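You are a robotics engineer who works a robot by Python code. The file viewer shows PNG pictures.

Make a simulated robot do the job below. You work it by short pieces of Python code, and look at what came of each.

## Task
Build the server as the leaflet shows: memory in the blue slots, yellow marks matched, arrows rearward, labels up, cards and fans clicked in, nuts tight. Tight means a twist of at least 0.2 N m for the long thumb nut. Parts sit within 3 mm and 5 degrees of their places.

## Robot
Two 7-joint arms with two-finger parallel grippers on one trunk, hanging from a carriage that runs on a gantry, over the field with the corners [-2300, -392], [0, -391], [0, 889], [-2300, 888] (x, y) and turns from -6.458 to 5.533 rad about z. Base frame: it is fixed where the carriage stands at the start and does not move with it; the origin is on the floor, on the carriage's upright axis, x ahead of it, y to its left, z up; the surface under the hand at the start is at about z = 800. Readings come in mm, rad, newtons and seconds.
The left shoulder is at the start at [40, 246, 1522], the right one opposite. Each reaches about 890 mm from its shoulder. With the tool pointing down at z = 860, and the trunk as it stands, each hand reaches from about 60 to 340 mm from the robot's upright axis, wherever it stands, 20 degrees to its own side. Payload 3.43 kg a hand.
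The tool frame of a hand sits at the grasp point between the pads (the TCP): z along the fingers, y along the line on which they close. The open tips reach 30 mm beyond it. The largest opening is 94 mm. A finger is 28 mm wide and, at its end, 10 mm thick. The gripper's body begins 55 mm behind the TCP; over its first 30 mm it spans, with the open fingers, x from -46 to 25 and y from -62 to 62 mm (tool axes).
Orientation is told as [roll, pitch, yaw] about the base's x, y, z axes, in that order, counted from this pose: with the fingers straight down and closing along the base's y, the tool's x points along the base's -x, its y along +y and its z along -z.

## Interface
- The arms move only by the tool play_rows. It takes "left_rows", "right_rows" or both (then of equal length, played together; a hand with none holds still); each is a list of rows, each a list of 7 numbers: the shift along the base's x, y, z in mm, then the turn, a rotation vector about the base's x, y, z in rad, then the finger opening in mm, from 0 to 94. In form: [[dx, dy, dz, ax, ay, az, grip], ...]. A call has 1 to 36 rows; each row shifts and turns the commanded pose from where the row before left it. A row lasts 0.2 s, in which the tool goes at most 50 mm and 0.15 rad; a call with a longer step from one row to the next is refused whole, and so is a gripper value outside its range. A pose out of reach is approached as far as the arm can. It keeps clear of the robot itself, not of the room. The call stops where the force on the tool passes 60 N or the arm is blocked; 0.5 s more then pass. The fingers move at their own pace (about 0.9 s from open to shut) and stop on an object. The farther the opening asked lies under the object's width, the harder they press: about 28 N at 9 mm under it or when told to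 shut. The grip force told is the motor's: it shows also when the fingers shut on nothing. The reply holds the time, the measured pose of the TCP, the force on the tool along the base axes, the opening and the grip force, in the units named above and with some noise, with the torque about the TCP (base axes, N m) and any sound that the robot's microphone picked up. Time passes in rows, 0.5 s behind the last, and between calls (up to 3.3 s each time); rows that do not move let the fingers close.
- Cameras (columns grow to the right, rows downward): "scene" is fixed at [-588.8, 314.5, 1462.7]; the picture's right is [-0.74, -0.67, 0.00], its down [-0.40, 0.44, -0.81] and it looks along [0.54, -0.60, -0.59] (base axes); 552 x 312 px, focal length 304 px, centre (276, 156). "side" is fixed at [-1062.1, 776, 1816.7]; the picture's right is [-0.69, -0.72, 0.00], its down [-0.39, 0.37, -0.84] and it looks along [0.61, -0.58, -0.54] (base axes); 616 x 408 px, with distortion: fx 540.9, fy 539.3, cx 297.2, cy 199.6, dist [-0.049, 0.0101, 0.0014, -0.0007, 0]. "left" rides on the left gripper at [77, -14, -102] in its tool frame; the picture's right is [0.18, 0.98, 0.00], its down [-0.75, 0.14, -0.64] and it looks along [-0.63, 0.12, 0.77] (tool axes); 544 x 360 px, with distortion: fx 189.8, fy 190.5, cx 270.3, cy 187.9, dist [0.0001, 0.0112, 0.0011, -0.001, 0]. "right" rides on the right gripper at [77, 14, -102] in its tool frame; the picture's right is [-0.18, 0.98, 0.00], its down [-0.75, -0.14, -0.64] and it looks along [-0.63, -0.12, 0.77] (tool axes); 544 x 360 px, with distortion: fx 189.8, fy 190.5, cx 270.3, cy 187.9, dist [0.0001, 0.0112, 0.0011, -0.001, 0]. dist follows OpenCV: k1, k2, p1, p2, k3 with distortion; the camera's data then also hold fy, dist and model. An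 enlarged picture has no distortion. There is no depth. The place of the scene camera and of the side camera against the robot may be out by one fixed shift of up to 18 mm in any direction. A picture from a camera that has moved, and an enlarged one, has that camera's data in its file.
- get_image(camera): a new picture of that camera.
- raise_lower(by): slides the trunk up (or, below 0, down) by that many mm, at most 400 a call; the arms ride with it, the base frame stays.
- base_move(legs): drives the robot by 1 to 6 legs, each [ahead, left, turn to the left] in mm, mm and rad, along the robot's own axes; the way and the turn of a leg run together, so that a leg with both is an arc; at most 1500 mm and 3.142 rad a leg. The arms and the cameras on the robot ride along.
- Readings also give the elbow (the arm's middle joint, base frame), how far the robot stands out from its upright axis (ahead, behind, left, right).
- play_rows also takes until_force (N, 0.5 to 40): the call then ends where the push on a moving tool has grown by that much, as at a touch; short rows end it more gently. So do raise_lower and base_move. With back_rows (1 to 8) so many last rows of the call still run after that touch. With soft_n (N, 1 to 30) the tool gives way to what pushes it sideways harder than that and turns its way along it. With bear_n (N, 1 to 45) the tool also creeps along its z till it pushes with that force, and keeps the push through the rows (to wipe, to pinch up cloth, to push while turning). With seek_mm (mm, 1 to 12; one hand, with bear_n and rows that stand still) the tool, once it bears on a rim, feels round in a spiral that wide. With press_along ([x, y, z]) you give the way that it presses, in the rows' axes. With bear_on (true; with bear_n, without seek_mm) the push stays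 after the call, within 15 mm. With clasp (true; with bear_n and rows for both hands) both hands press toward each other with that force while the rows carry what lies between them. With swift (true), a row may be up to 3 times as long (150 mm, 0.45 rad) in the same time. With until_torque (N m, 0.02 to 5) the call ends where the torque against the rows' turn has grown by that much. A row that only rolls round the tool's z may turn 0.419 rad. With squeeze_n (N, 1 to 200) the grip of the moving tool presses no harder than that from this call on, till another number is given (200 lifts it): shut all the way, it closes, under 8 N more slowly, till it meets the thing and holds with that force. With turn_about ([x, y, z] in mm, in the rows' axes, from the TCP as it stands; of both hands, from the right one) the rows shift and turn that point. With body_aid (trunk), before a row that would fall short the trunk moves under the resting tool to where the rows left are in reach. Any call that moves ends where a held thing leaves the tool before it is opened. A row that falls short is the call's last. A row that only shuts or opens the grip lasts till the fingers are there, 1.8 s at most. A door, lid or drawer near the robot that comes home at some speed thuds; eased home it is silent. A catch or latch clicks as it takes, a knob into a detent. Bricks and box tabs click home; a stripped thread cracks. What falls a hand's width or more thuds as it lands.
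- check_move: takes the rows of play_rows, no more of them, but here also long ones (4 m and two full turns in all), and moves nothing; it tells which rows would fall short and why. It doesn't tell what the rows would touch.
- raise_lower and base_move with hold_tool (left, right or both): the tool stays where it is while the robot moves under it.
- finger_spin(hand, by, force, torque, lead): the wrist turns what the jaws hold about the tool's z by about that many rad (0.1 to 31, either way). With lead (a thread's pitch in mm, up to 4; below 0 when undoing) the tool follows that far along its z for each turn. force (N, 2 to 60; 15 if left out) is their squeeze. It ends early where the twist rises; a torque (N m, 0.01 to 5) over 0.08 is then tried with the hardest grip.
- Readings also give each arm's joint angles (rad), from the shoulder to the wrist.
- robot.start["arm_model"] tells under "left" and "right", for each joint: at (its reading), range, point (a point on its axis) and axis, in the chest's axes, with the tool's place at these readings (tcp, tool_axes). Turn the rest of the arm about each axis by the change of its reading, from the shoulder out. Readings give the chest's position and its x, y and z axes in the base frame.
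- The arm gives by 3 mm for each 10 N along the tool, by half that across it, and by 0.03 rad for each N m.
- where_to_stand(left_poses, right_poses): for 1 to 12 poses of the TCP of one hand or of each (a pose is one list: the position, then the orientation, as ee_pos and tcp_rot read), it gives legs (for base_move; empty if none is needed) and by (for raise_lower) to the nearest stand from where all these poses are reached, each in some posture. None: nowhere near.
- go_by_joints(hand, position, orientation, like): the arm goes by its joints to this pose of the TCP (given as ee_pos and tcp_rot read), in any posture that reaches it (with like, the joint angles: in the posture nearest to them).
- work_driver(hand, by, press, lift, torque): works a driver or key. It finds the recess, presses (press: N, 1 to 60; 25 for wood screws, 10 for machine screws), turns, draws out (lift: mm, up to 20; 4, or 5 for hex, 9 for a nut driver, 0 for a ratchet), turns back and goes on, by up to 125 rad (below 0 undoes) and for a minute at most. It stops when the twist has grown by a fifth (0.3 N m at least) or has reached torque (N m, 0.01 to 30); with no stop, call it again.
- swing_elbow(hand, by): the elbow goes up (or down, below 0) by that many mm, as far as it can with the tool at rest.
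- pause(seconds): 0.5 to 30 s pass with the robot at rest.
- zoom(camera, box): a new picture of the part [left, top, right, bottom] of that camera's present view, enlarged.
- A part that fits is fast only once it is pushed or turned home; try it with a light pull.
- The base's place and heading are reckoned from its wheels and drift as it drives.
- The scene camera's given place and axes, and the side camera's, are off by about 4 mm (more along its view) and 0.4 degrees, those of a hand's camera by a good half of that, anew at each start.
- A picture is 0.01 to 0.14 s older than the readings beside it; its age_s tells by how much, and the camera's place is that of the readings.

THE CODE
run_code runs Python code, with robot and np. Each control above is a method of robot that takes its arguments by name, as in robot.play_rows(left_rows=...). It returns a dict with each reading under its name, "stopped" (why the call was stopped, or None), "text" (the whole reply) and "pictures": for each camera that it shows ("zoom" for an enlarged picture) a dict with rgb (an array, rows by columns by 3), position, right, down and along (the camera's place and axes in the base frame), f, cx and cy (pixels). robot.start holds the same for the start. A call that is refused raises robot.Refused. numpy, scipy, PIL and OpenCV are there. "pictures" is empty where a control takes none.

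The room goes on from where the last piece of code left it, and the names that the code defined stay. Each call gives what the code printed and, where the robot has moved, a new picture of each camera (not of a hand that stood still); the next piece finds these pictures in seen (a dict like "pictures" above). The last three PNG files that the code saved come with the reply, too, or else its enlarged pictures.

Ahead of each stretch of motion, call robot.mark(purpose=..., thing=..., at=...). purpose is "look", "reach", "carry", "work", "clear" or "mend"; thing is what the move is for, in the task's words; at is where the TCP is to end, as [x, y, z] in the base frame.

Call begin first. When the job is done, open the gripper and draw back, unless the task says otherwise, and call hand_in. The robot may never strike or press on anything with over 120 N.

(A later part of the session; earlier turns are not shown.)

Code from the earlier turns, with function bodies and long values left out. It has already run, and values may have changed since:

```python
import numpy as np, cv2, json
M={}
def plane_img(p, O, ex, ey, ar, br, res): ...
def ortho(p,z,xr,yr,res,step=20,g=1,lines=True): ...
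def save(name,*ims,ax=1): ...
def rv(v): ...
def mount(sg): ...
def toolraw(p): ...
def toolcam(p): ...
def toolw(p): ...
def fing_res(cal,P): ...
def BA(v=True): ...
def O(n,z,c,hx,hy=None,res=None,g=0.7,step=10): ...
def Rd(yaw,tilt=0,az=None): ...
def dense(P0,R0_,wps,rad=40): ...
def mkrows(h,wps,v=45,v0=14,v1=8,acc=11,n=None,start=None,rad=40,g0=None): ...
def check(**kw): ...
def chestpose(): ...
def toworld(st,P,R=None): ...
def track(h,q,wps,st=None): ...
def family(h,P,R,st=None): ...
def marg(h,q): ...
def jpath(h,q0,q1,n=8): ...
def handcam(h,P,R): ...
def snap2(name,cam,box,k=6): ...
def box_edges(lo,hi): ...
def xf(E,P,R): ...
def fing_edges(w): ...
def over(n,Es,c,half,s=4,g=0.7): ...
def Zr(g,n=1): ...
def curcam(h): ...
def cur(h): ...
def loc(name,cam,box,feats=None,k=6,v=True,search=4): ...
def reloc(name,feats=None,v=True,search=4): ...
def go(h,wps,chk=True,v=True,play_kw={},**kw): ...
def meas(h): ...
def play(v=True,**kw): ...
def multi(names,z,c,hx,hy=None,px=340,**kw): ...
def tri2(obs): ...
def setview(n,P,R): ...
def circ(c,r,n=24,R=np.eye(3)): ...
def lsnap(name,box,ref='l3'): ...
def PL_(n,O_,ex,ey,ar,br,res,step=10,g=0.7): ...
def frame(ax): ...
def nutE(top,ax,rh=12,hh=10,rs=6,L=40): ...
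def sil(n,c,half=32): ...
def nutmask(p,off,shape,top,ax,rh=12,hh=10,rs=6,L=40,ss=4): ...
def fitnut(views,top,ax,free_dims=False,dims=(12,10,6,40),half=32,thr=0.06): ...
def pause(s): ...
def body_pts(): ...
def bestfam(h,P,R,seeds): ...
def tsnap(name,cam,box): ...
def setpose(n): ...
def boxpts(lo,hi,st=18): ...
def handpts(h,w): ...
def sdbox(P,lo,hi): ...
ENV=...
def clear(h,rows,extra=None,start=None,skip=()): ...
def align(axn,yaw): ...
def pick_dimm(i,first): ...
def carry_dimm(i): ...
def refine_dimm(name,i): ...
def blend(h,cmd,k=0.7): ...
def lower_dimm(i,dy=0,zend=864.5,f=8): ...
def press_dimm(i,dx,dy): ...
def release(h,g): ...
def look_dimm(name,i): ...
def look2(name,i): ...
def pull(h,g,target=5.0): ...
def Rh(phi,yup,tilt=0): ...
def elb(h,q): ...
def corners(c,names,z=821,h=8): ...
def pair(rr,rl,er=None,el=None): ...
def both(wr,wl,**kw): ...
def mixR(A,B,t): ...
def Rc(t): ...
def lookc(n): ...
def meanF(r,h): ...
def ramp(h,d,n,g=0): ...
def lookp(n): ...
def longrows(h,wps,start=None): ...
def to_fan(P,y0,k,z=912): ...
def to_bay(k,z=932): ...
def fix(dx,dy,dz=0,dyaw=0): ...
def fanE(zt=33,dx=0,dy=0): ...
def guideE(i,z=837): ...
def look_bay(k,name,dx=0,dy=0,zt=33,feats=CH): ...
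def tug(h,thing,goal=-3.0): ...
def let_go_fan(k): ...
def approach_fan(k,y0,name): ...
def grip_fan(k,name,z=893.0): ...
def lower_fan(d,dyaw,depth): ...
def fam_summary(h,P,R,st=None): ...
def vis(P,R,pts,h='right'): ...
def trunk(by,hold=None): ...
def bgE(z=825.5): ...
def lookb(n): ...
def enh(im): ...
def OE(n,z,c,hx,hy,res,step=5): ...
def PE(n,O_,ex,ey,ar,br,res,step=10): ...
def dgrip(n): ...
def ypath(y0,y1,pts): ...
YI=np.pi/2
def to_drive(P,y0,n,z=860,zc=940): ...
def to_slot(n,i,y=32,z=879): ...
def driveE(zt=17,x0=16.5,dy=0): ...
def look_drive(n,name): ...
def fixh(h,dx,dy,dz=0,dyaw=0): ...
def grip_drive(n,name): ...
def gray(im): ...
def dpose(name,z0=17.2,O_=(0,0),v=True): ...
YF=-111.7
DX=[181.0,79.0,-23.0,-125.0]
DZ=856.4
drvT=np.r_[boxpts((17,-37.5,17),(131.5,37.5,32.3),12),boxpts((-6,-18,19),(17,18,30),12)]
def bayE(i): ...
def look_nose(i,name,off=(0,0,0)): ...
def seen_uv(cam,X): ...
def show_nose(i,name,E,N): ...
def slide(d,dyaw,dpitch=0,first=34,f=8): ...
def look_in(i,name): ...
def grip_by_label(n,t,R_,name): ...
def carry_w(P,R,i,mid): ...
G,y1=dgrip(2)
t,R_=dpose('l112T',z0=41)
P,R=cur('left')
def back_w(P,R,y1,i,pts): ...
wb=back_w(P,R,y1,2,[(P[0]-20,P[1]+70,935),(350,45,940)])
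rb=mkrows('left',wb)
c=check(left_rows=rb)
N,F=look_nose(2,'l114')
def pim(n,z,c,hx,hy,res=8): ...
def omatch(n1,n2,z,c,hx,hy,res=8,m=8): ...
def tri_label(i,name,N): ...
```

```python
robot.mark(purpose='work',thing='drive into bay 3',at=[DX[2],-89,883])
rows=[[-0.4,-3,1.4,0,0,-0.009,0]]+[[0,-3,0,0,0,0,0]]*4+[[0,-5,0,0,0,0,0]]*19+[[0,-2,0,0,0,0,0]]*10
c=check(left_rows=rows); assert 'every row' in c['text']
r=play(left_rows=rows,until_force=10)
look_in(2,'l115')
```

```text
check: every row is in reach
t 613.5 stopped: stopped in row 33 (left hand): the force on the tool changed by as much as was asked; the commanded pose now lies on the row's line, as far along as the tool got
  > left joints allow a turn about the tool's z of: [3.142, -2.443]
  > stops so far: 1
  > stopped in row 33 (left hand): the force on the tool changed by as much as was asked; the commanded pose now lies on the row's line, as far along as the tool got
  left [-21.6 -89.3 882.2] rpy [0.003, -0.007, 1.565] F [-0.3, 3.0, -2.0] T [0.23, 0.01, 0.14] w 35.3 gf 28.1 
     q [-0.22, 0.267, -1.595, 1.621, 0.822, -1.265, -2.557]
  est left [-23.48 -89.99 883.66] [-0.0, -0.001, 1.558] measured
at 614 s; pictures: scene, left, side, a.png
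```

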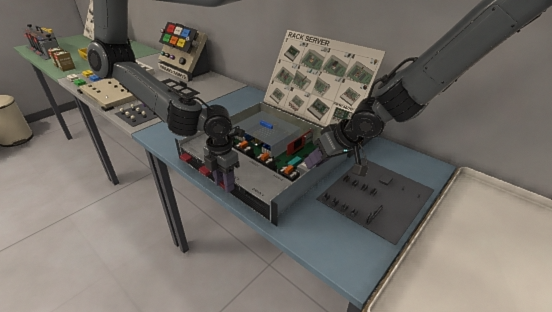

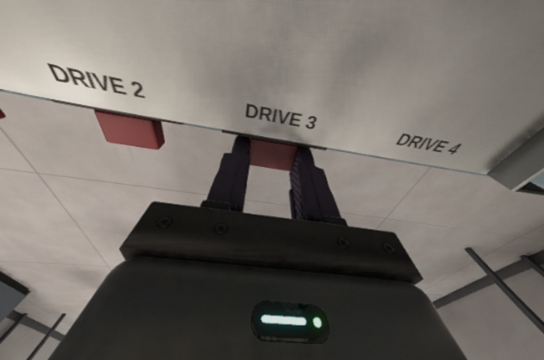

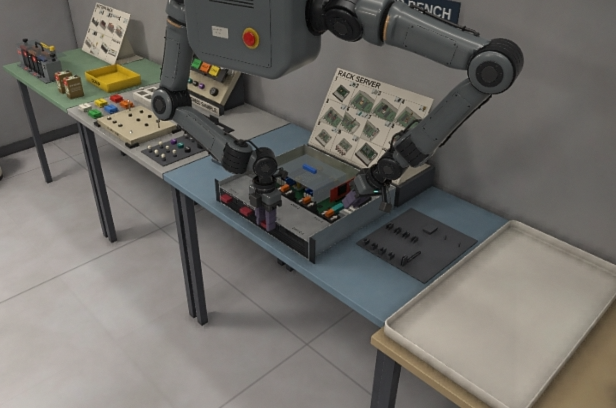

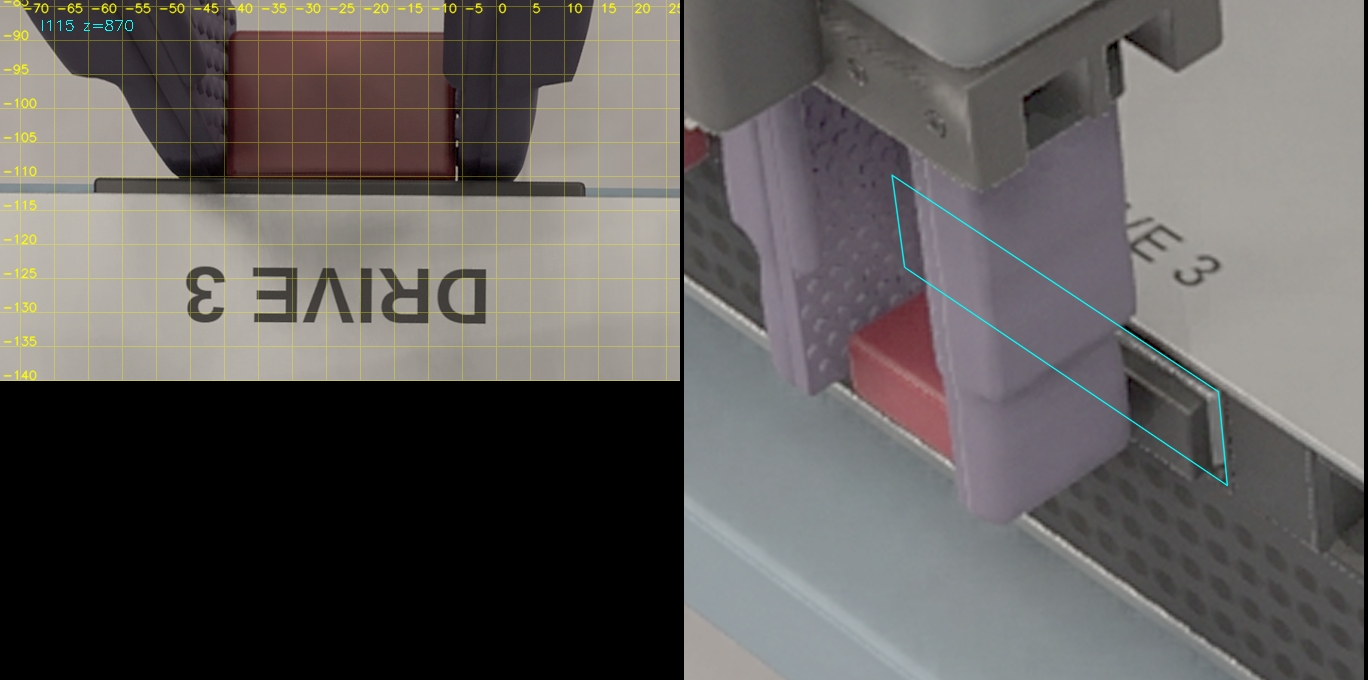

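```python
ENV['dr3']=((-61.0,-112,848),(15.0,-83,864))
P,R=cur('left'); G,y1=dgrip(4); print(G,y1)
def out_w(P,R,G,y1,m=(290,-200,950),ym=0.7):
    a=(P[0]+4,P[1]+10,938)
    return [((P[0],P[1]+7,P[2]+6),R,50),(a,Rd(YI),50)]+[(p,R_,56) for p,R_ in ypath(YI,YI+ym,[a,m])]+[(p,R_,56) for p,R_ in ypath(YI+ym,y1,[m,(G[0],G[1],925)])]+[((G[0],G[1],858),Rd(y1),56)]
w=out_w(P,R,G,y1,m=(260,-230,955),ym=0.9)
rows=mkrows('left',w,g0=50); print(len(rows)); clear('left',rows)
check(left_rows=rows[:36])
def back_w(P,R,y1,i,pts,ye=0.45,z=882):
    a=(P[0],P[1]+2,905)
    return [(a,R)]+ypath(y1,YI+ye,[a]+pts)+[((200,60,940),Rd(YI)),((DX[i]+12,52,920),Rd(YI)),((DX[i]-0.15,29,z),Rd(YI))]
wb=back_w(G,Rd(y1),y1,3,[(G[0]-30,G[1]+170,935),(350,45,940)])
rb=mkrows('left',wb,start=(G,Rd(y1)),g0=0); print(len(rb)); clear('left',rb,extra=drvT,start=(G,Rd(y1)))
full=w+[(G,Rd(y1))]+wb+[((DX[3],-89,882),Rd(YI)),((DX[3],-70,960),Rd(YI))]
lr=longrows('left',full); print(len(lr)); r=check(left_rows=lr)
```

```text
[ 477.41 -399.39  834.  ] 4.775220833456485
31
left clear: {'table': (26, 31), 'wallL': (37, 9), 'cover': (14, 1), 'dr2': (29, 1), 'dr3': (0, 1)}
check: every row is in reach
37
left clear: {'table': (13, 1), 'wallR': (22, 37), 'wallL': (39, 26), 'cover': (9, 37), 'ear': (22, 37), 'earL': (38, 26), 'dr1': (39, 29), 'dr2': (33, 31), 'dr3': (21, 35)}
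16
check: every row is in reach
at 614 s; pictures: scene, side
```

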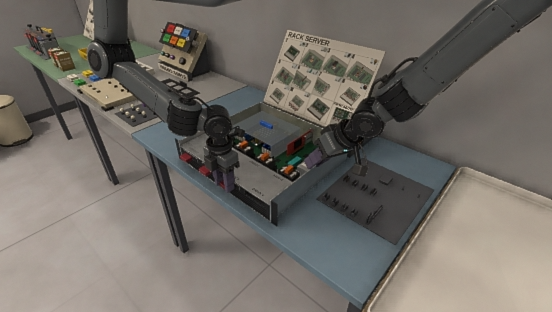

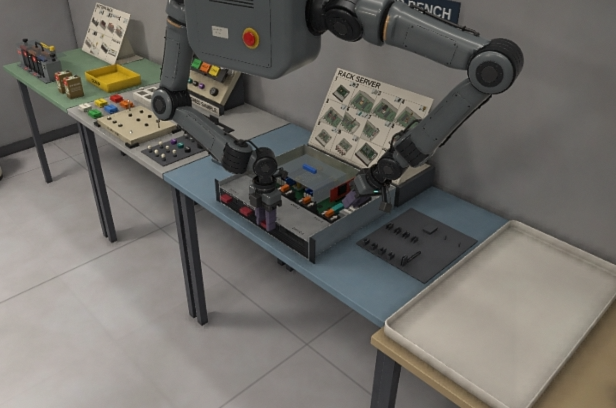

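```python
sc=seen['scene']
def bp(p,u,v,z):
    d=np.array(p['along'])+np.array(p['right'])*(u-p['cx'])/p['f']+np.array(p['down'])*(v-p['cy'])/p['f']; return (np.array(p['position'])+d*(z-p['position'][2])/d[2]).round()
print('panel corner',bp(sc,187,84,800),bp(sc,211,73,800))
a=bp(sc,187,84,800); ENV['panel']=((a[0]-10,-620,800),(a[0]+300,a[1]+10,1050))
clear('left',rows); clear('left',rb,extra=drvT,start=(G,Rd(y1)))
assert a[0]>620
robot.mark(purpose='clear',thing='drive in bay 3',at=[-20,-80,938])
play(left_rows=Zr(50))
P,R=cur('left')
w=out_w(P,R,G,y1,m=(260,-230,955),ym=0.9)
rows=mkrows('left',w); c=check(left_rows=rows); assert 'every row' in c['text']
robot.mark(purpose='reach',thing='fourth drive',at=[float(G[0]),float(G[1]),834])
play(left_rows=rows)
tsnap('l116','left',[130,0,440,220]); t,R_=dpose('l116T',z0=41)
P,R=cur('left'); print('grip at',P+R@t,'planned',G)
save('a.png',PL_('l116T',[0,0,41],[0,1,0],[1,0,0],(-50,50),(-20,100),5,5,0.6))
```

```text
panel corner [ 821. -528.  800.] [ 853. -717.  800.]
left clear: {'table': (26, 31), 'wallL': (37, 9), 'cover': (14, 1), 'dr2': (29, 1), 'dr3': (0, 1)}
left clear: {'table': (13, 1), 'wallR': (22, 37), 'wallL': (39, 26), 'cover': (9, 37), 'ear': (22, 37), 'earL': (38, 26), 'dr1': (39, 29), 'dr2': (33, 31), 'dr3': (21, 35)}
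t 614.3 stopped: None
  > left joints allow a turn about the tool's z of: [3.142, -2.443]
  > stops so far: 1
  left [-21.2 -92.1 883.5] rpy [0.009, -0.001, 1.566] F [-0.5, -0.4, -0.5] T [0.01, -0.02, 0.0] w 50.4 gf 0.1 
     q [-0.223, 0.271, -1.588, 1.627, 0.813, -1.255, -2.557]
  est left [-23.48 -89.99 883.66] [-0.0, -0.001, 1.558] commanded (measured differs by [ 0.1 -2.2  0.8])
check: every row is in reach
t 620.8 stopped: None
  > left joints allow a turn about the tool's z of: [5.061, -5.934]
  > stops so far: 1
  left [ 480.3 -400.5  856. ] rpy [0.001, -0.002, -1.506] F [0.1, 0.1, -0.5] T [0.01, -0.01, 0.03] w 56.5 gf 0.1 
     q [0.251, -0.148, 0.651, 1.143, 0.728, -1.161, -1.445]
  est left [ 477.41 -399.39  858.  ] [0.0, 0.0, -1.508] commanded (measured differs by [-0.6  1.1 -1.3])
l116T cc 0.922 turn mrad [-6.7 -1.1  1.9] face [17.04  0.15 47.26] nose [131.04   0.36  47.38]
grip at [ 477.54 -399.72  835.46] planned [ 477.41 -399.39  834.  ]
at 621 s; pictures: scene, left, side, a.png
```

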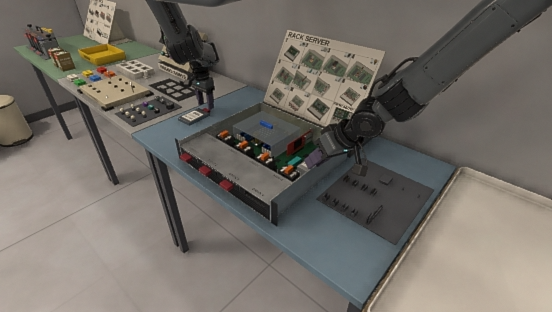

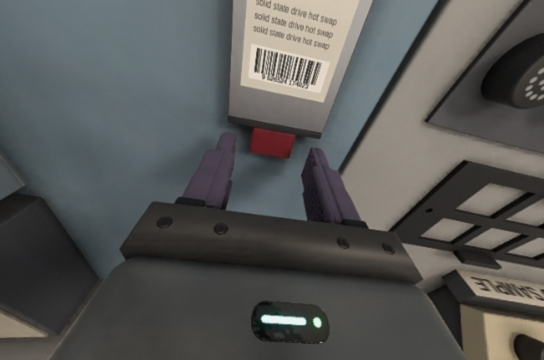

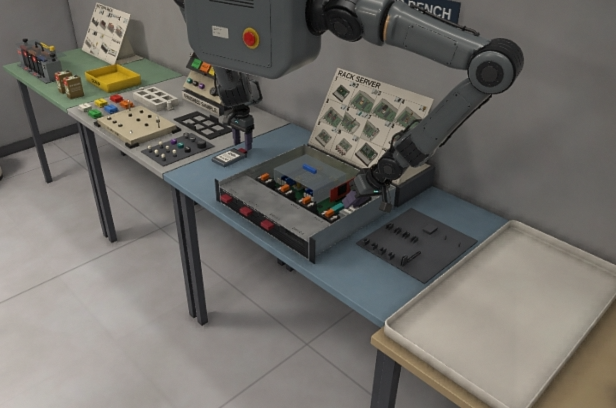

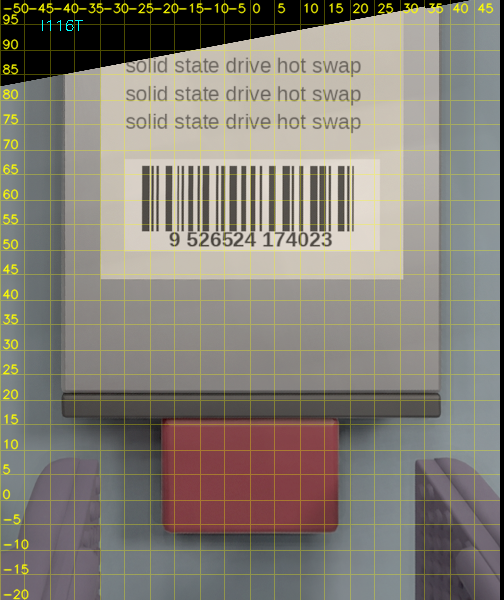

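```python
grip_by_label(4,t,R_,'l117')
blend('left',meas('left')[0],0.6)
P,R=cur('left')
wb=back_w(P,R,y1,3,[(P[0]-30,P[1]+170,935),(350,45,940)],z=882.8)
rb=mkrows('left',wb,v=47,v0=16); print(len(rb),max(np.linalg.norm(r_[3:6]) for r_ in rb)); clear('left',rb,extra=drvT)
c=check(left_rows=rb[:36])
```

```text
t 622.1 stopped: None
  > left joints allow a turn about the tool's z of: [5.061, -5.934]
  > stops so far: 1
  left [ 479.9 -400.6  834.5] rpy [0.001, 0.0, -1.504] F [0.6, 0.6, 0.9] T [0.04, 0.0, -0.02] w 50.6 gf 0.1 
     q [0.281, -0.138, 0.707, 1.045, 0.651, -1.087, -1.403]
  est left [ 477.54 -399.72  835.46] [0.003, -0.001, -1.51] commanded (measured differs by [0.7 0.1 0.7])
t 623.2 stopped: None
  > left joints allow a turn about the tool's z of: [5.061, -5.934]
  > stops so far: 1
  left [ 479.9 -400.8  834.8] rpy [0.007, 0.001, -1.507] F [-0.5, 0.0, 0.5] T [-0.01, 0.09, 0.03] w 35.4 gf 28.2 
     q [0.281, -0.138, 0.7, 1.045, 0.656, -1.086, -1.403]
  est left [ 477.54 -399.72  835.46] [0.003, -0.001, -1.51] commanded (measured differs by [-0.3 -0.7  0.1])
l117T cc 0.907 turn mrad [-0.  -3.1 -4. ] face [17.74 -0.14 25.5 ] nose [131.74  -0.59  25.86]
hand [ 477.42 -400.71  834.95] measured [ 479.59 -400.62  834.45]
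36 0.13688339607529473
left clear: {'table': (16, 1), 'wallR': (22, 36), 'wallL': (37, 25), 'cover': (9, 36), 'ear': (22, 36), 'earL': (35, 25), 'dr1': (40, 28), 'dr2': (33, 30), 'dr3': (21, 34)}
check: every row is in reach
at 623 s; pictures: scene, left, side, a.png
```

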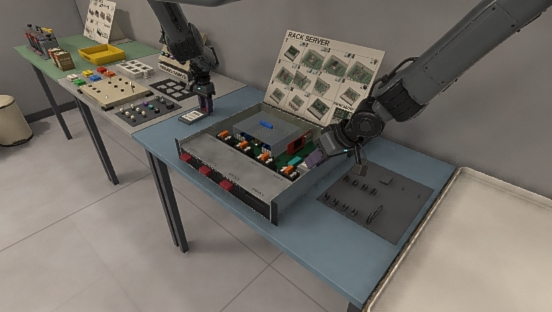

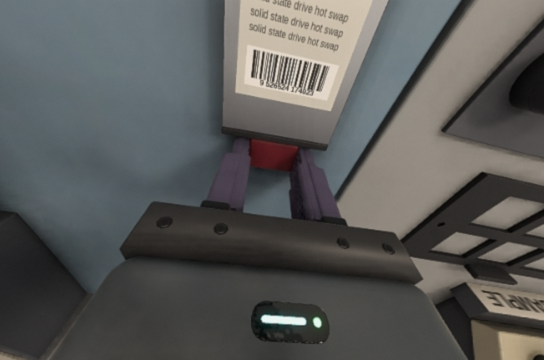

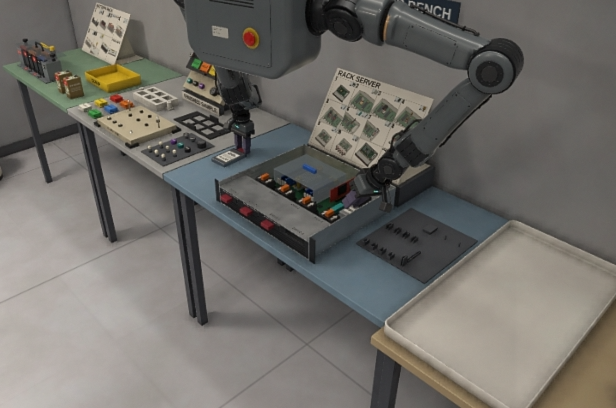

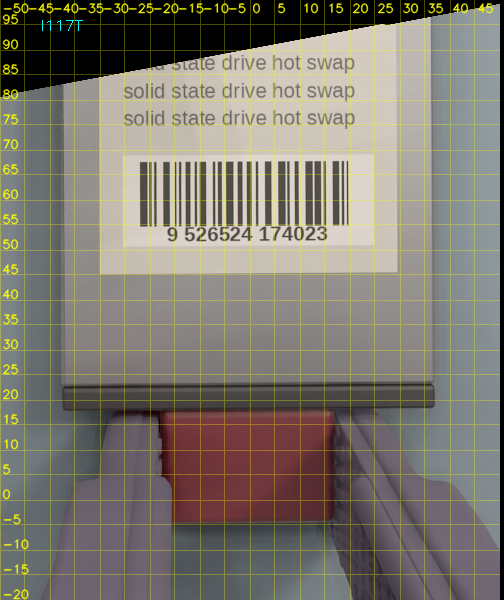

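```python
assert 'every row' in c['text'] and len(rb)<=36
robot.mark(purpose='carry',thing='drive into bay 4',at=[DX[3],29,883])
play(left_rows=rb)
N,F=look_nose(3,'l118')
tri_label(3,'l118',N)
save('c.png',O('sl118',870,(DX[3],-120),50,20,res=6.5,step=5),O('wl118',870,(DX[3],-120),50,20,res=6.5,step=5))
```

```text
t 632.9 stopped: None
  > left joints allow a turn about the tool's z of: [2.443, -0.698]
  > stops so far: 1
  left [-125.3   26.8  882. ] rpy [0.008, 0.001, 1.584] F [0.3, -0.6, -1.4] T [0.1, -0.01, -0.02] w 35.2 gf 27.5 
     q [-0.524, -0.038, -1.6, 1.196, 1.059, -0.962, -2.705]
  est left [-125.15   29.    882.8 ] [0.0, 0.0, 1.571] commanded (measured differs by [-1.7 -1.1  0. ])
l118T cc 0.863 turn mrad [-2.7 -0.7 -3.3] face [17.57 -0.14 25.81] nose [131.57  -0.51  25.89]
nose [-124.64 -102.57  856.91] face [-125.01   11.43  856.99] bay -125.0 -111.7 856.4
bias [-1.62 -0.25] 0.98
y -31 diff [-0.38 -1.5 ] 0.68 height over plane by x -0.61 by y -0.94 scene slope [ 0.78 -0.57]
y -73 diff [-0.38 -1.25] 0.97 height over plane by x -0.61 by y -0.88 scene slope [ 0.78 -0.64]
at 633 s; pictures: scene, left, side, a.png, b.png, c.png
```

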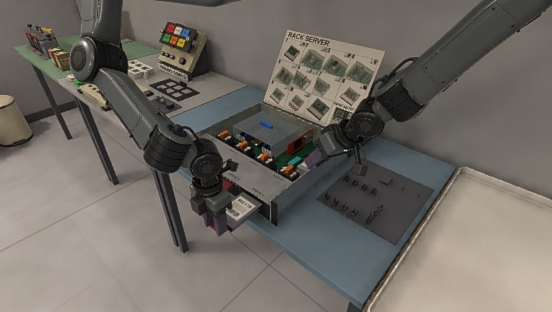

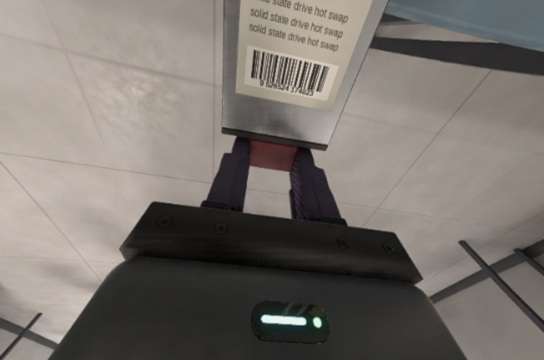

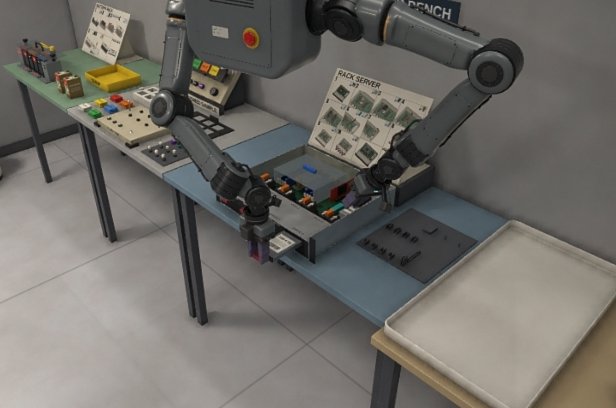

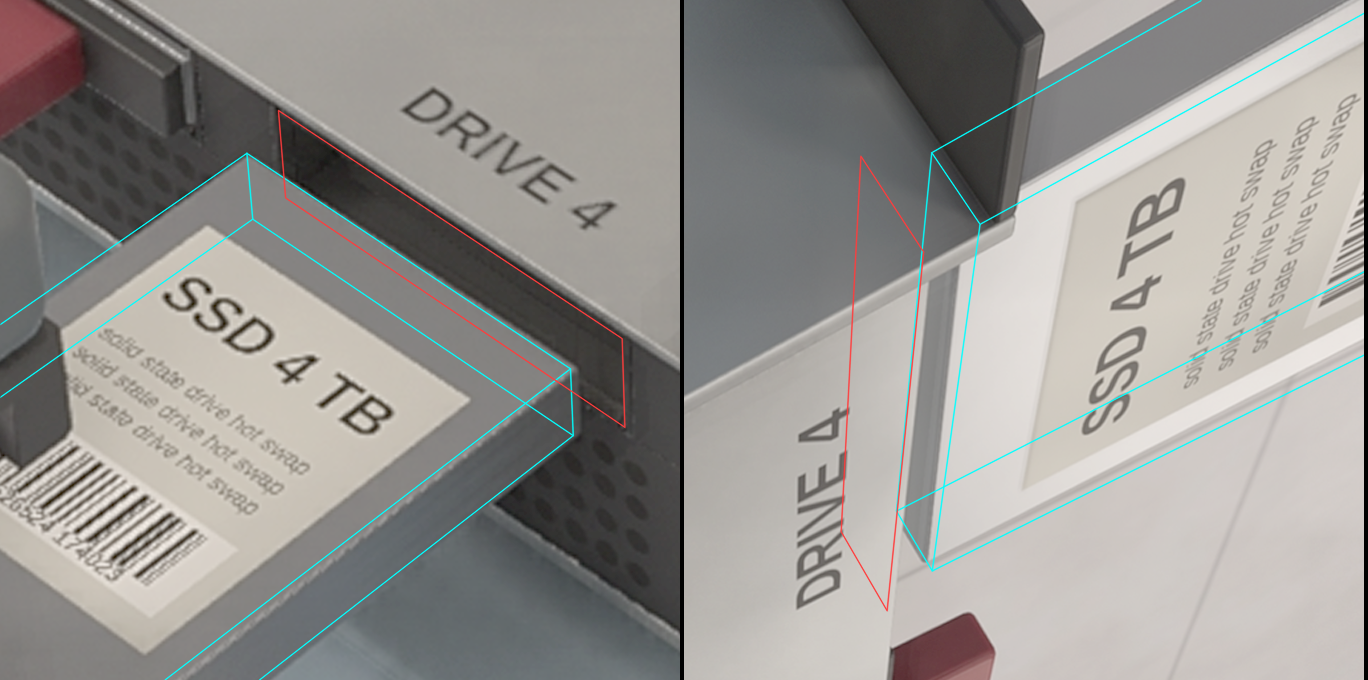

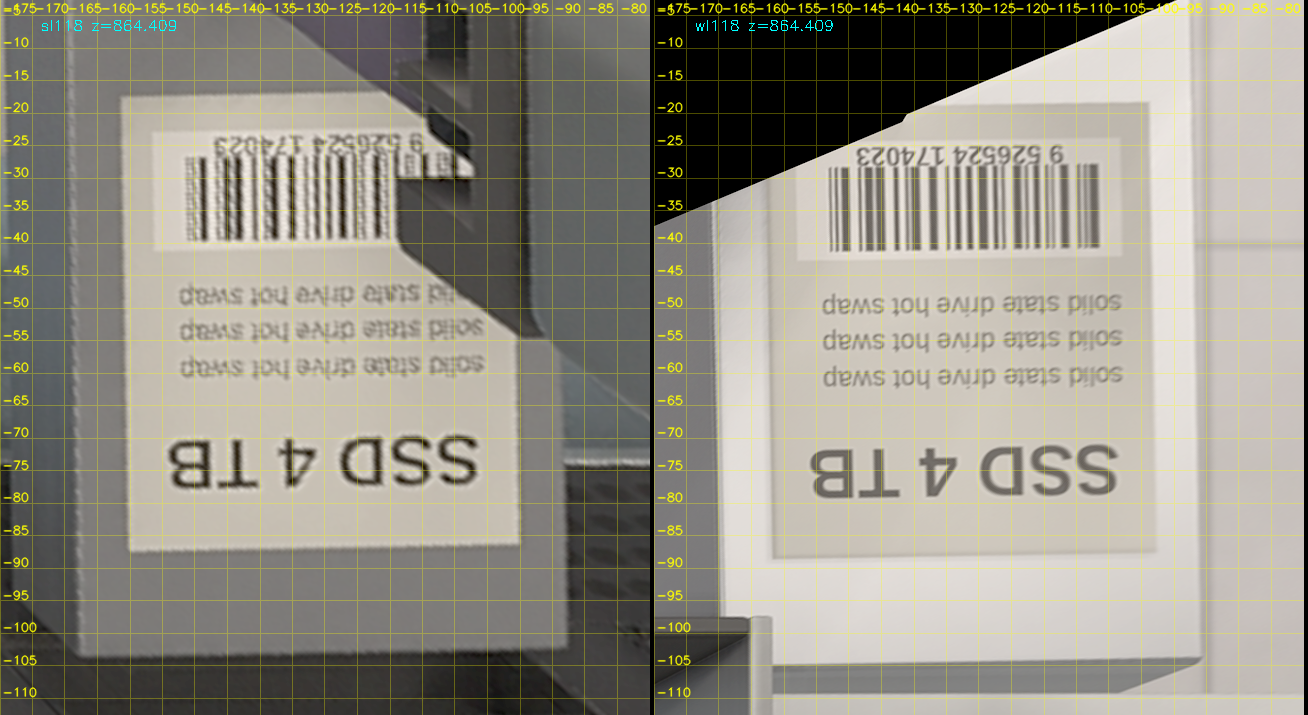

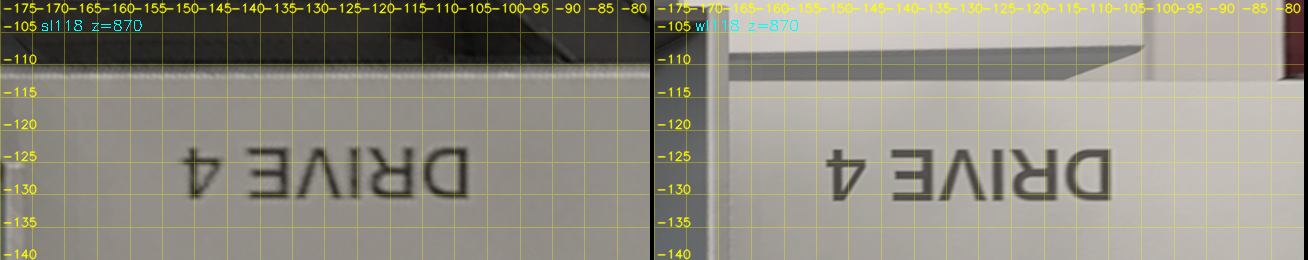

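```python
robot.mark(purpose='work',thing='drive into bay 4',at=[DX[3],-89,883])
rows=[[1.6,-3,0.2,0,0,-0.016,0]]+[[0,-3,0,0,0,0,0]]*4+[[0,-5,0,0,0,0,0]]*19+[[0,-2,0,0,0,0,0]]*10
clear('left',rows[:-6])
c=check(left_rows=rows); assert 'every row' in c['text']
r=play(left_rows=rows,until_force=10)
look_in(3,'l119')
```

```text
left clear: {'cover': (8, 28)}
check: every row is in reach
t 640.0 stopped: stopped in row 33 (left hand): the force on the tool changed by as much as was asked; the commanded pose now lies on the row's line, as far along as the tool got
  > left joints allow a turn about the tool's z of: [2.443, -0.873]
  > stops so far: 1
  > stopped in row 33 (left hand): the force on the tool changed by as much as was asked; the commanded pose now lies on the row's line, as far along as the tool got
  left [-122.4  -90.6  881.3] rpy [0.008, -0.008, 1.565] F [-1.2, 4.2, -0.7] T [0.24, -0.01, 0.06] w 35.2 gf 27.9 
     q [-0.244, -0.024, -1.625, 1.326, 0.846, -1.258, -2.55]
  est left [-122.33  -88.88  882.36] [-0.001, -0.009, 1.553] measured
at 640 s; pictures: scene, left, side, a.png
```

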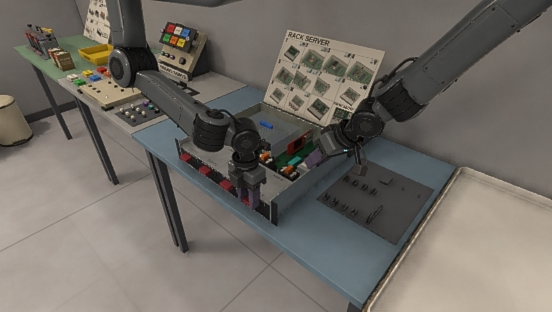

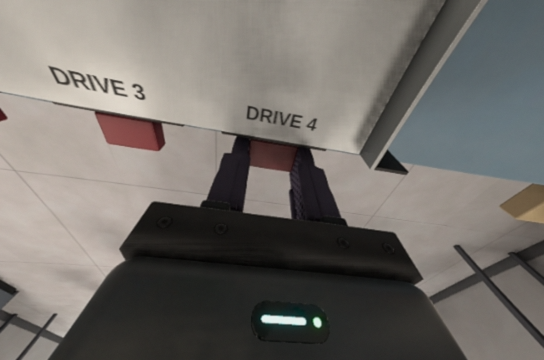

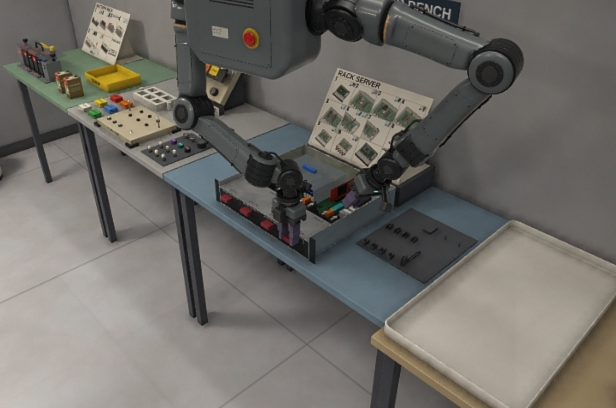

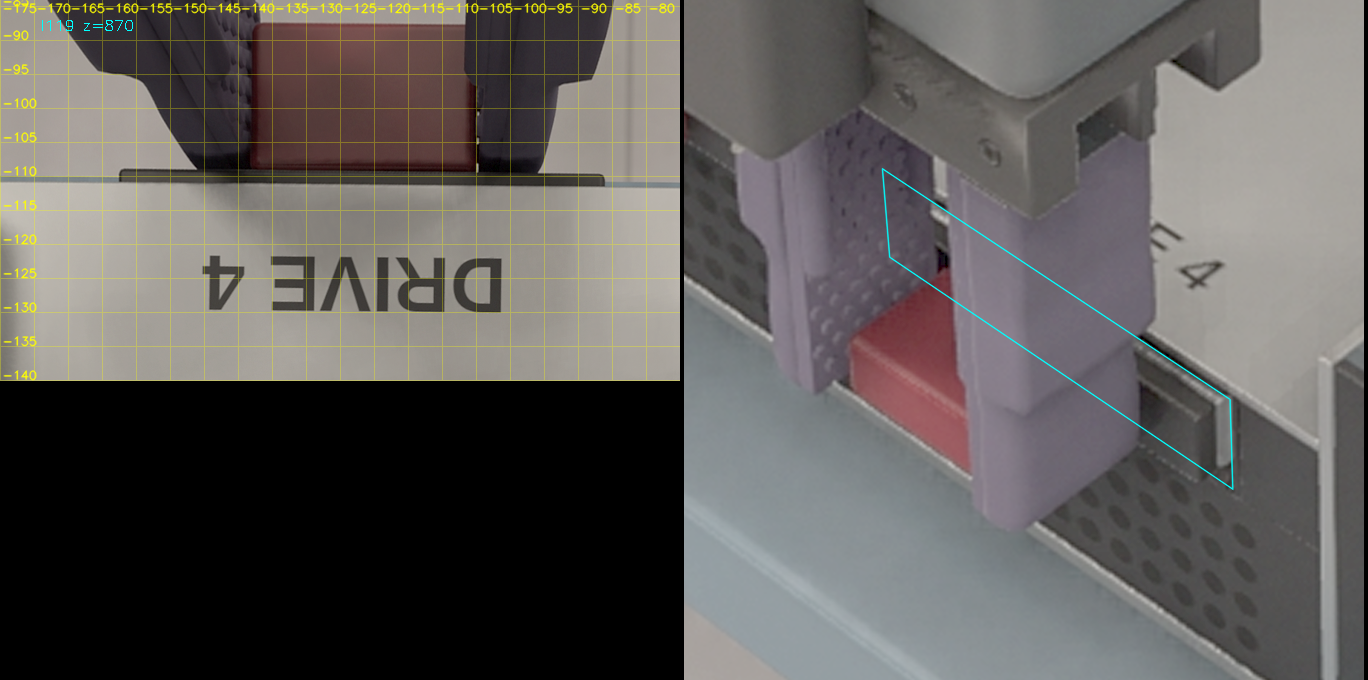

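```python
from PIL import Image
z1=robot.zoom(camera='side',box=[310,65,400,165])['pictures']['zoom']['rgb']
z2=robot.zoom(camera='scene',box=[262,26,332,116])['pictures']['zoom']['rgb']
z3=robot.zoom(camera='scene',box=[315,40,390,130])['pictures']['zoom']['rgb']
print(z1.shape,z2.shape,z3.shape)
Image.fromarray(z1).save('a.png');Image.fromarray(z2).save('b.png');Image.fromarray(z3).save('c.png')
print([k for k in M if 'lf' in k or 'leaf' in k])
import os; print(os.listdir('.'))
```

```text
(411, 616, 3) (312, 552, 3) (312, 552, 3)
['lf0', 'lf2']
['now.json', '.link', '.new', 'a.png', '.mark', 'c.png', '.shown', 'printed.txt', 'pics', 'b.png']
at 640 s; pictures: a.png, b.png, c.png
```

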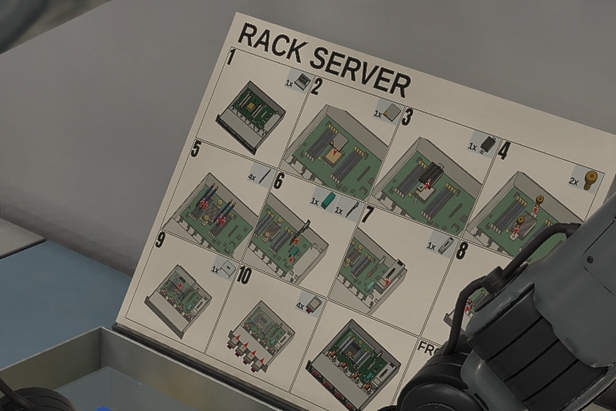

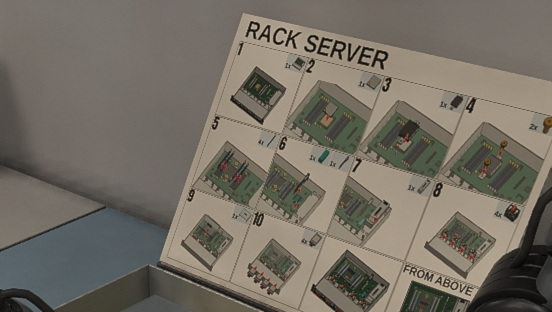

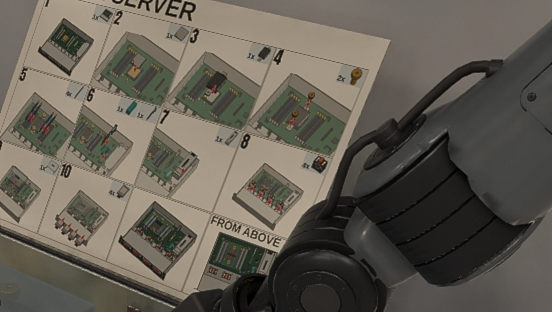

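```python
ENV['dr4']=((-163.0,-112,848),(-87.0,-83,864))
P,R=cur('left'); Pr,Rr=cur('right')
wl=[((P[0],P[1]+9,P[2]+6),R,50),((P[0]+4,P[1]+30,940),R,50),((-20,30,1010),Rd(YI),50)]
wr=[((-320,-215,1050),Rr,50)]
rl=mkrows('left',wl,g0=50); rr=mkrows('right',wr,n=len(rl))
print(len(rl),len(rr)); clear('left',rl); clear('right',rr)
c=check(left_rows=rl,right_rows=rr); assert 'every row' in c['text']
robot.mark(purpose='clear',thing='finished server',at=[-20,30,1010])
play(left_rows=Zr(50))
play(left_rows=rl,right_rows=rr)
```

```text
8 8
left clear: {'wallR': (28, 1), 'cover': (18, 1), 'ear': (28, 1), 'dr3': (26, 1), 'dr4': (-3, 1)}
right clear: {}
check: every row is in reach
t 641.4 stopped: None
  > left joints allow a turn about the tool's z of: [2.443, -0.873]
  > stops so far: 1
  left [-123.8  -91.9  882.8] rpy [0.008, -0.01, 1.567] F [-0.7, -0.2, -0.7] T [0.01, 0.01, 0.01] w 50.3 gf 0.0 
     q [-0.243, -0.023, -1.623, 1.33, 0.845, -1.26, -2.548]
  est left [-122.33  -88.88  882.36] [-0.001, -0.009, 1.553] commanded (measured differs by [-0.8 -1.4  0.8])
t 644.1 stopped: None
  > left joints allow a turn about the tool's z of: [2.618, -1.047]
  > right joints allow a turn about the tool's z of: [2.618, -3.316]
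  > stops so far: 1
  left [ -21.9   26.  1009.9] rpy [0.012, 0.002, 1.578] F [0.2, 0.6, -0.8] T [0.01, -0.01, -0.01] w 50.3 gf 0.0 
     q [0.326, 0.026, -2.55, 1.983, 0.904, -1.759, -1.667]
  right [-320.6 -214.5 1049.5] rpy [0.259, -0.568, -0.333] F [-0.8, 0.0, 0.1] T [-0.03, 0.0, 0.01] w 50.4 gf 0.0 
     q [0.499, 1.768, -2.002, 2.232, -0.061, 0.133, 0.417]
  base [-0.3, -97.0, -1.364] chest [-2.6, -96.0, 1510.3]
  est left [ -20.   30. 1010.] [0.0, 0.0, 1.571] commanded (measured differs by [-1.5 -1.1 -0.2])
  est right [-320. -215. 1050.] [0.258, -0.57, -0.334] commanded (measured differs by [-0.4  0.7  0.6])
at 644 s; pictures: scene, right, left, side
```

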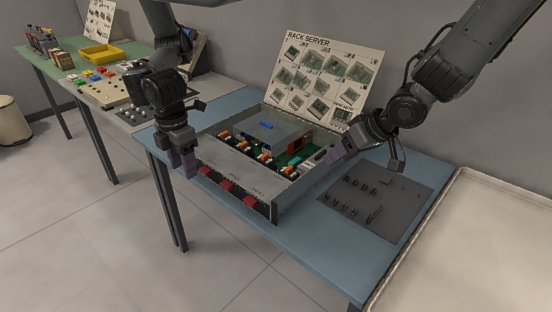

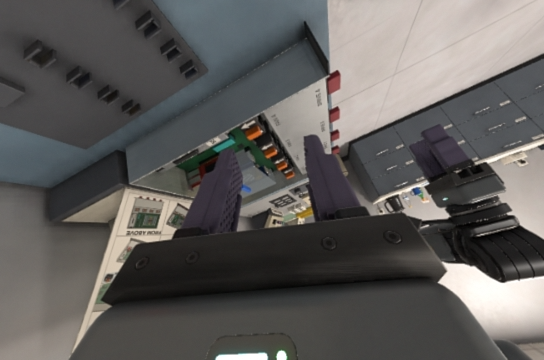

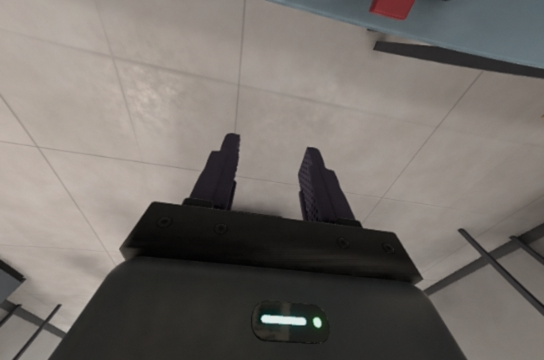

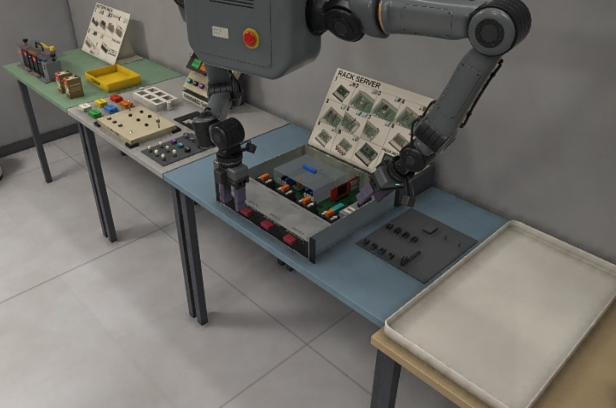

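```python
def zz(cam,box): return robot.zoom(camera=cam,box=box)['pictures']['zoom']['rgb']
a=np.vstack([np.hstack([zz('scene',[205,100,295,151]),zz('scene',[260,110,350,161])]),np.hstack([zz('scene',[205,125,295,176]),zz('scene',[250,140,340,191])]),np.hstack([zz('scene',[175,150,265,201]),zz('scene',[205,170,295,221])])])
Image.fromarray((255*(a/255.)**0.75).astype(np.uint8)).save('a.png')
b=np.vstack([np.hstack([zz('side',[245,145,345,211]),zz('side',[290,165,390,231])]),np.hstack([zz('side',[215,185,325,258]),zz('side',[345,200,485,293])])])
Image.fromarray((255*(b/255.)**0.75).astype(np.uint8)).save('b.png')
snap2('w120','right',[270,40,390,170]); setview('w120',*cur('right'))
save('c.png',np.array(Image.fromarray(zz('right',[280,55,380,165])).resize((1088,720))))
```

```text
at 644 s; pictures: a.png, b.png, c.png
```

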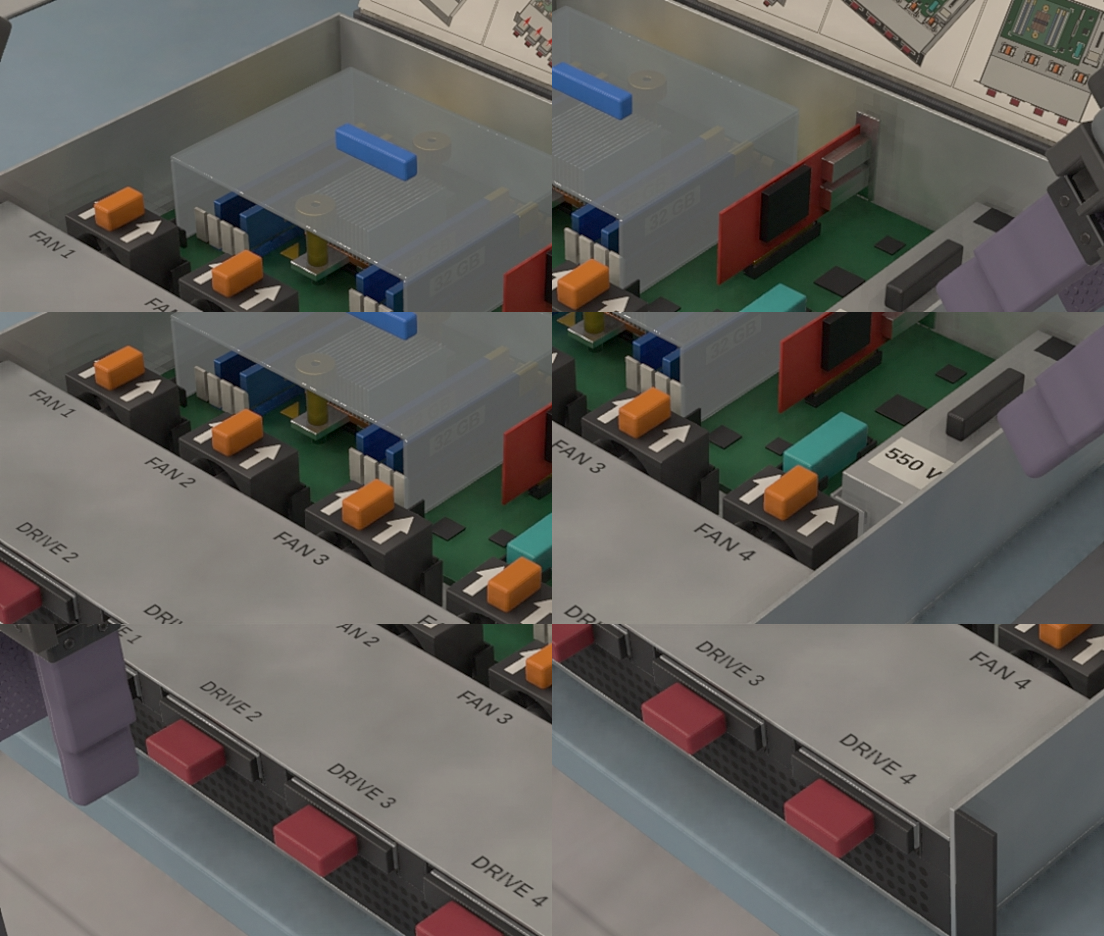

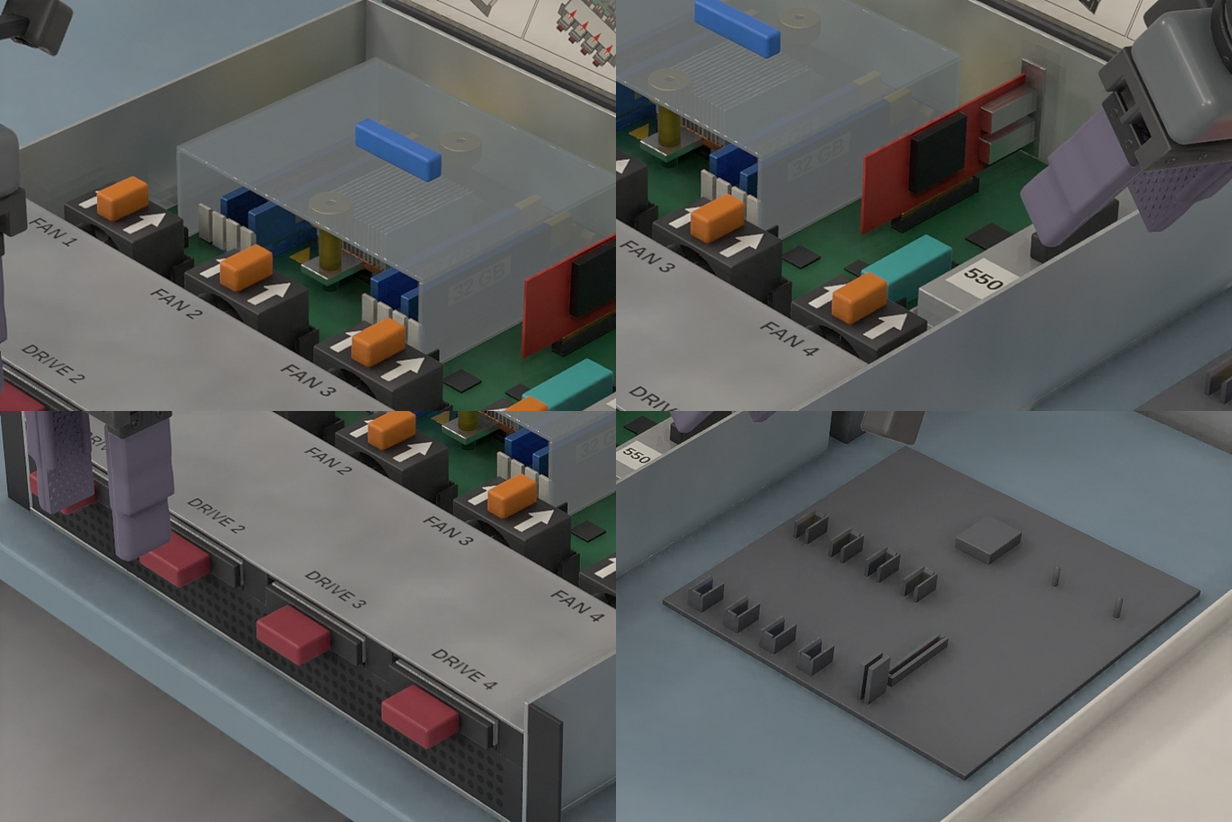

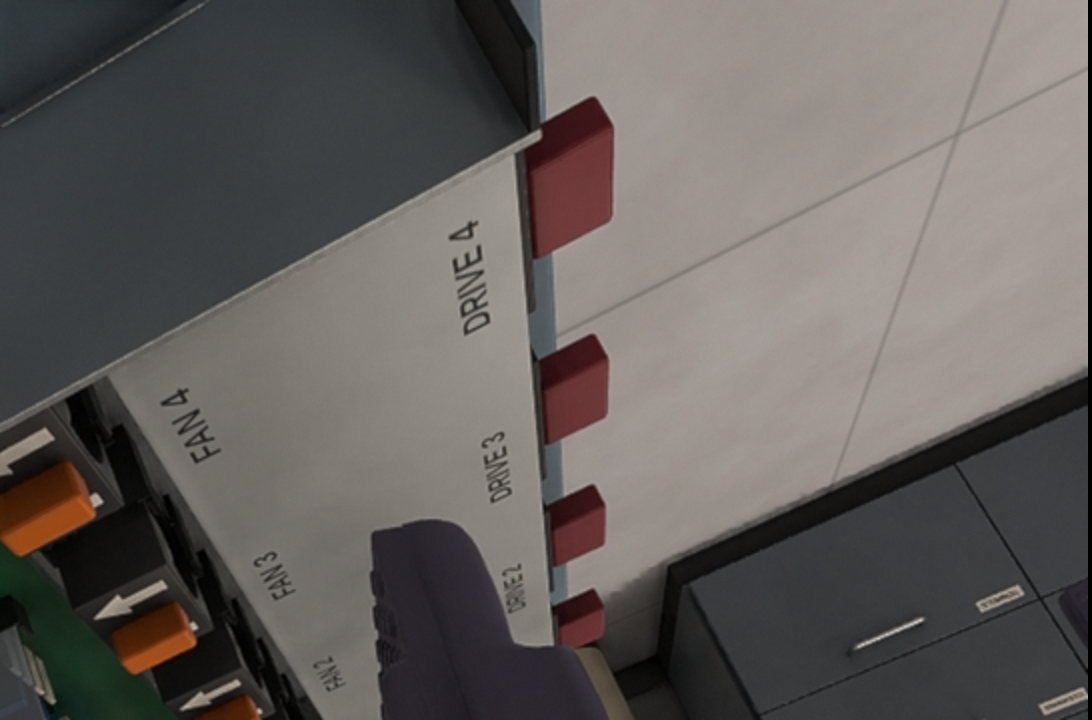

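```python
p=snap2('lf9','scene',[325,85,375,130])
ey=np.array([0,-0.485,0.8745]); 
im=PL_('lf9',[0,-553,928.3],[-1,0,0],ey,(60,185),(-55,65),7,10,0.8)
save('a.png',im)
p=snap2('lf10','side',[365,135,410,180])
save('b.png',np.array(Image.fromarray(zz('scene',[328,98,364,126])).resize((1104,624),Image.BICUBIC)))
print(M['lf0']['position'],M['lf2']['position'])
```

```text
[ 308.25  -71.74 1137.91] [ -10.46 -316.92 1137.91]
at 644 s; pictures: a.png, b.png
```

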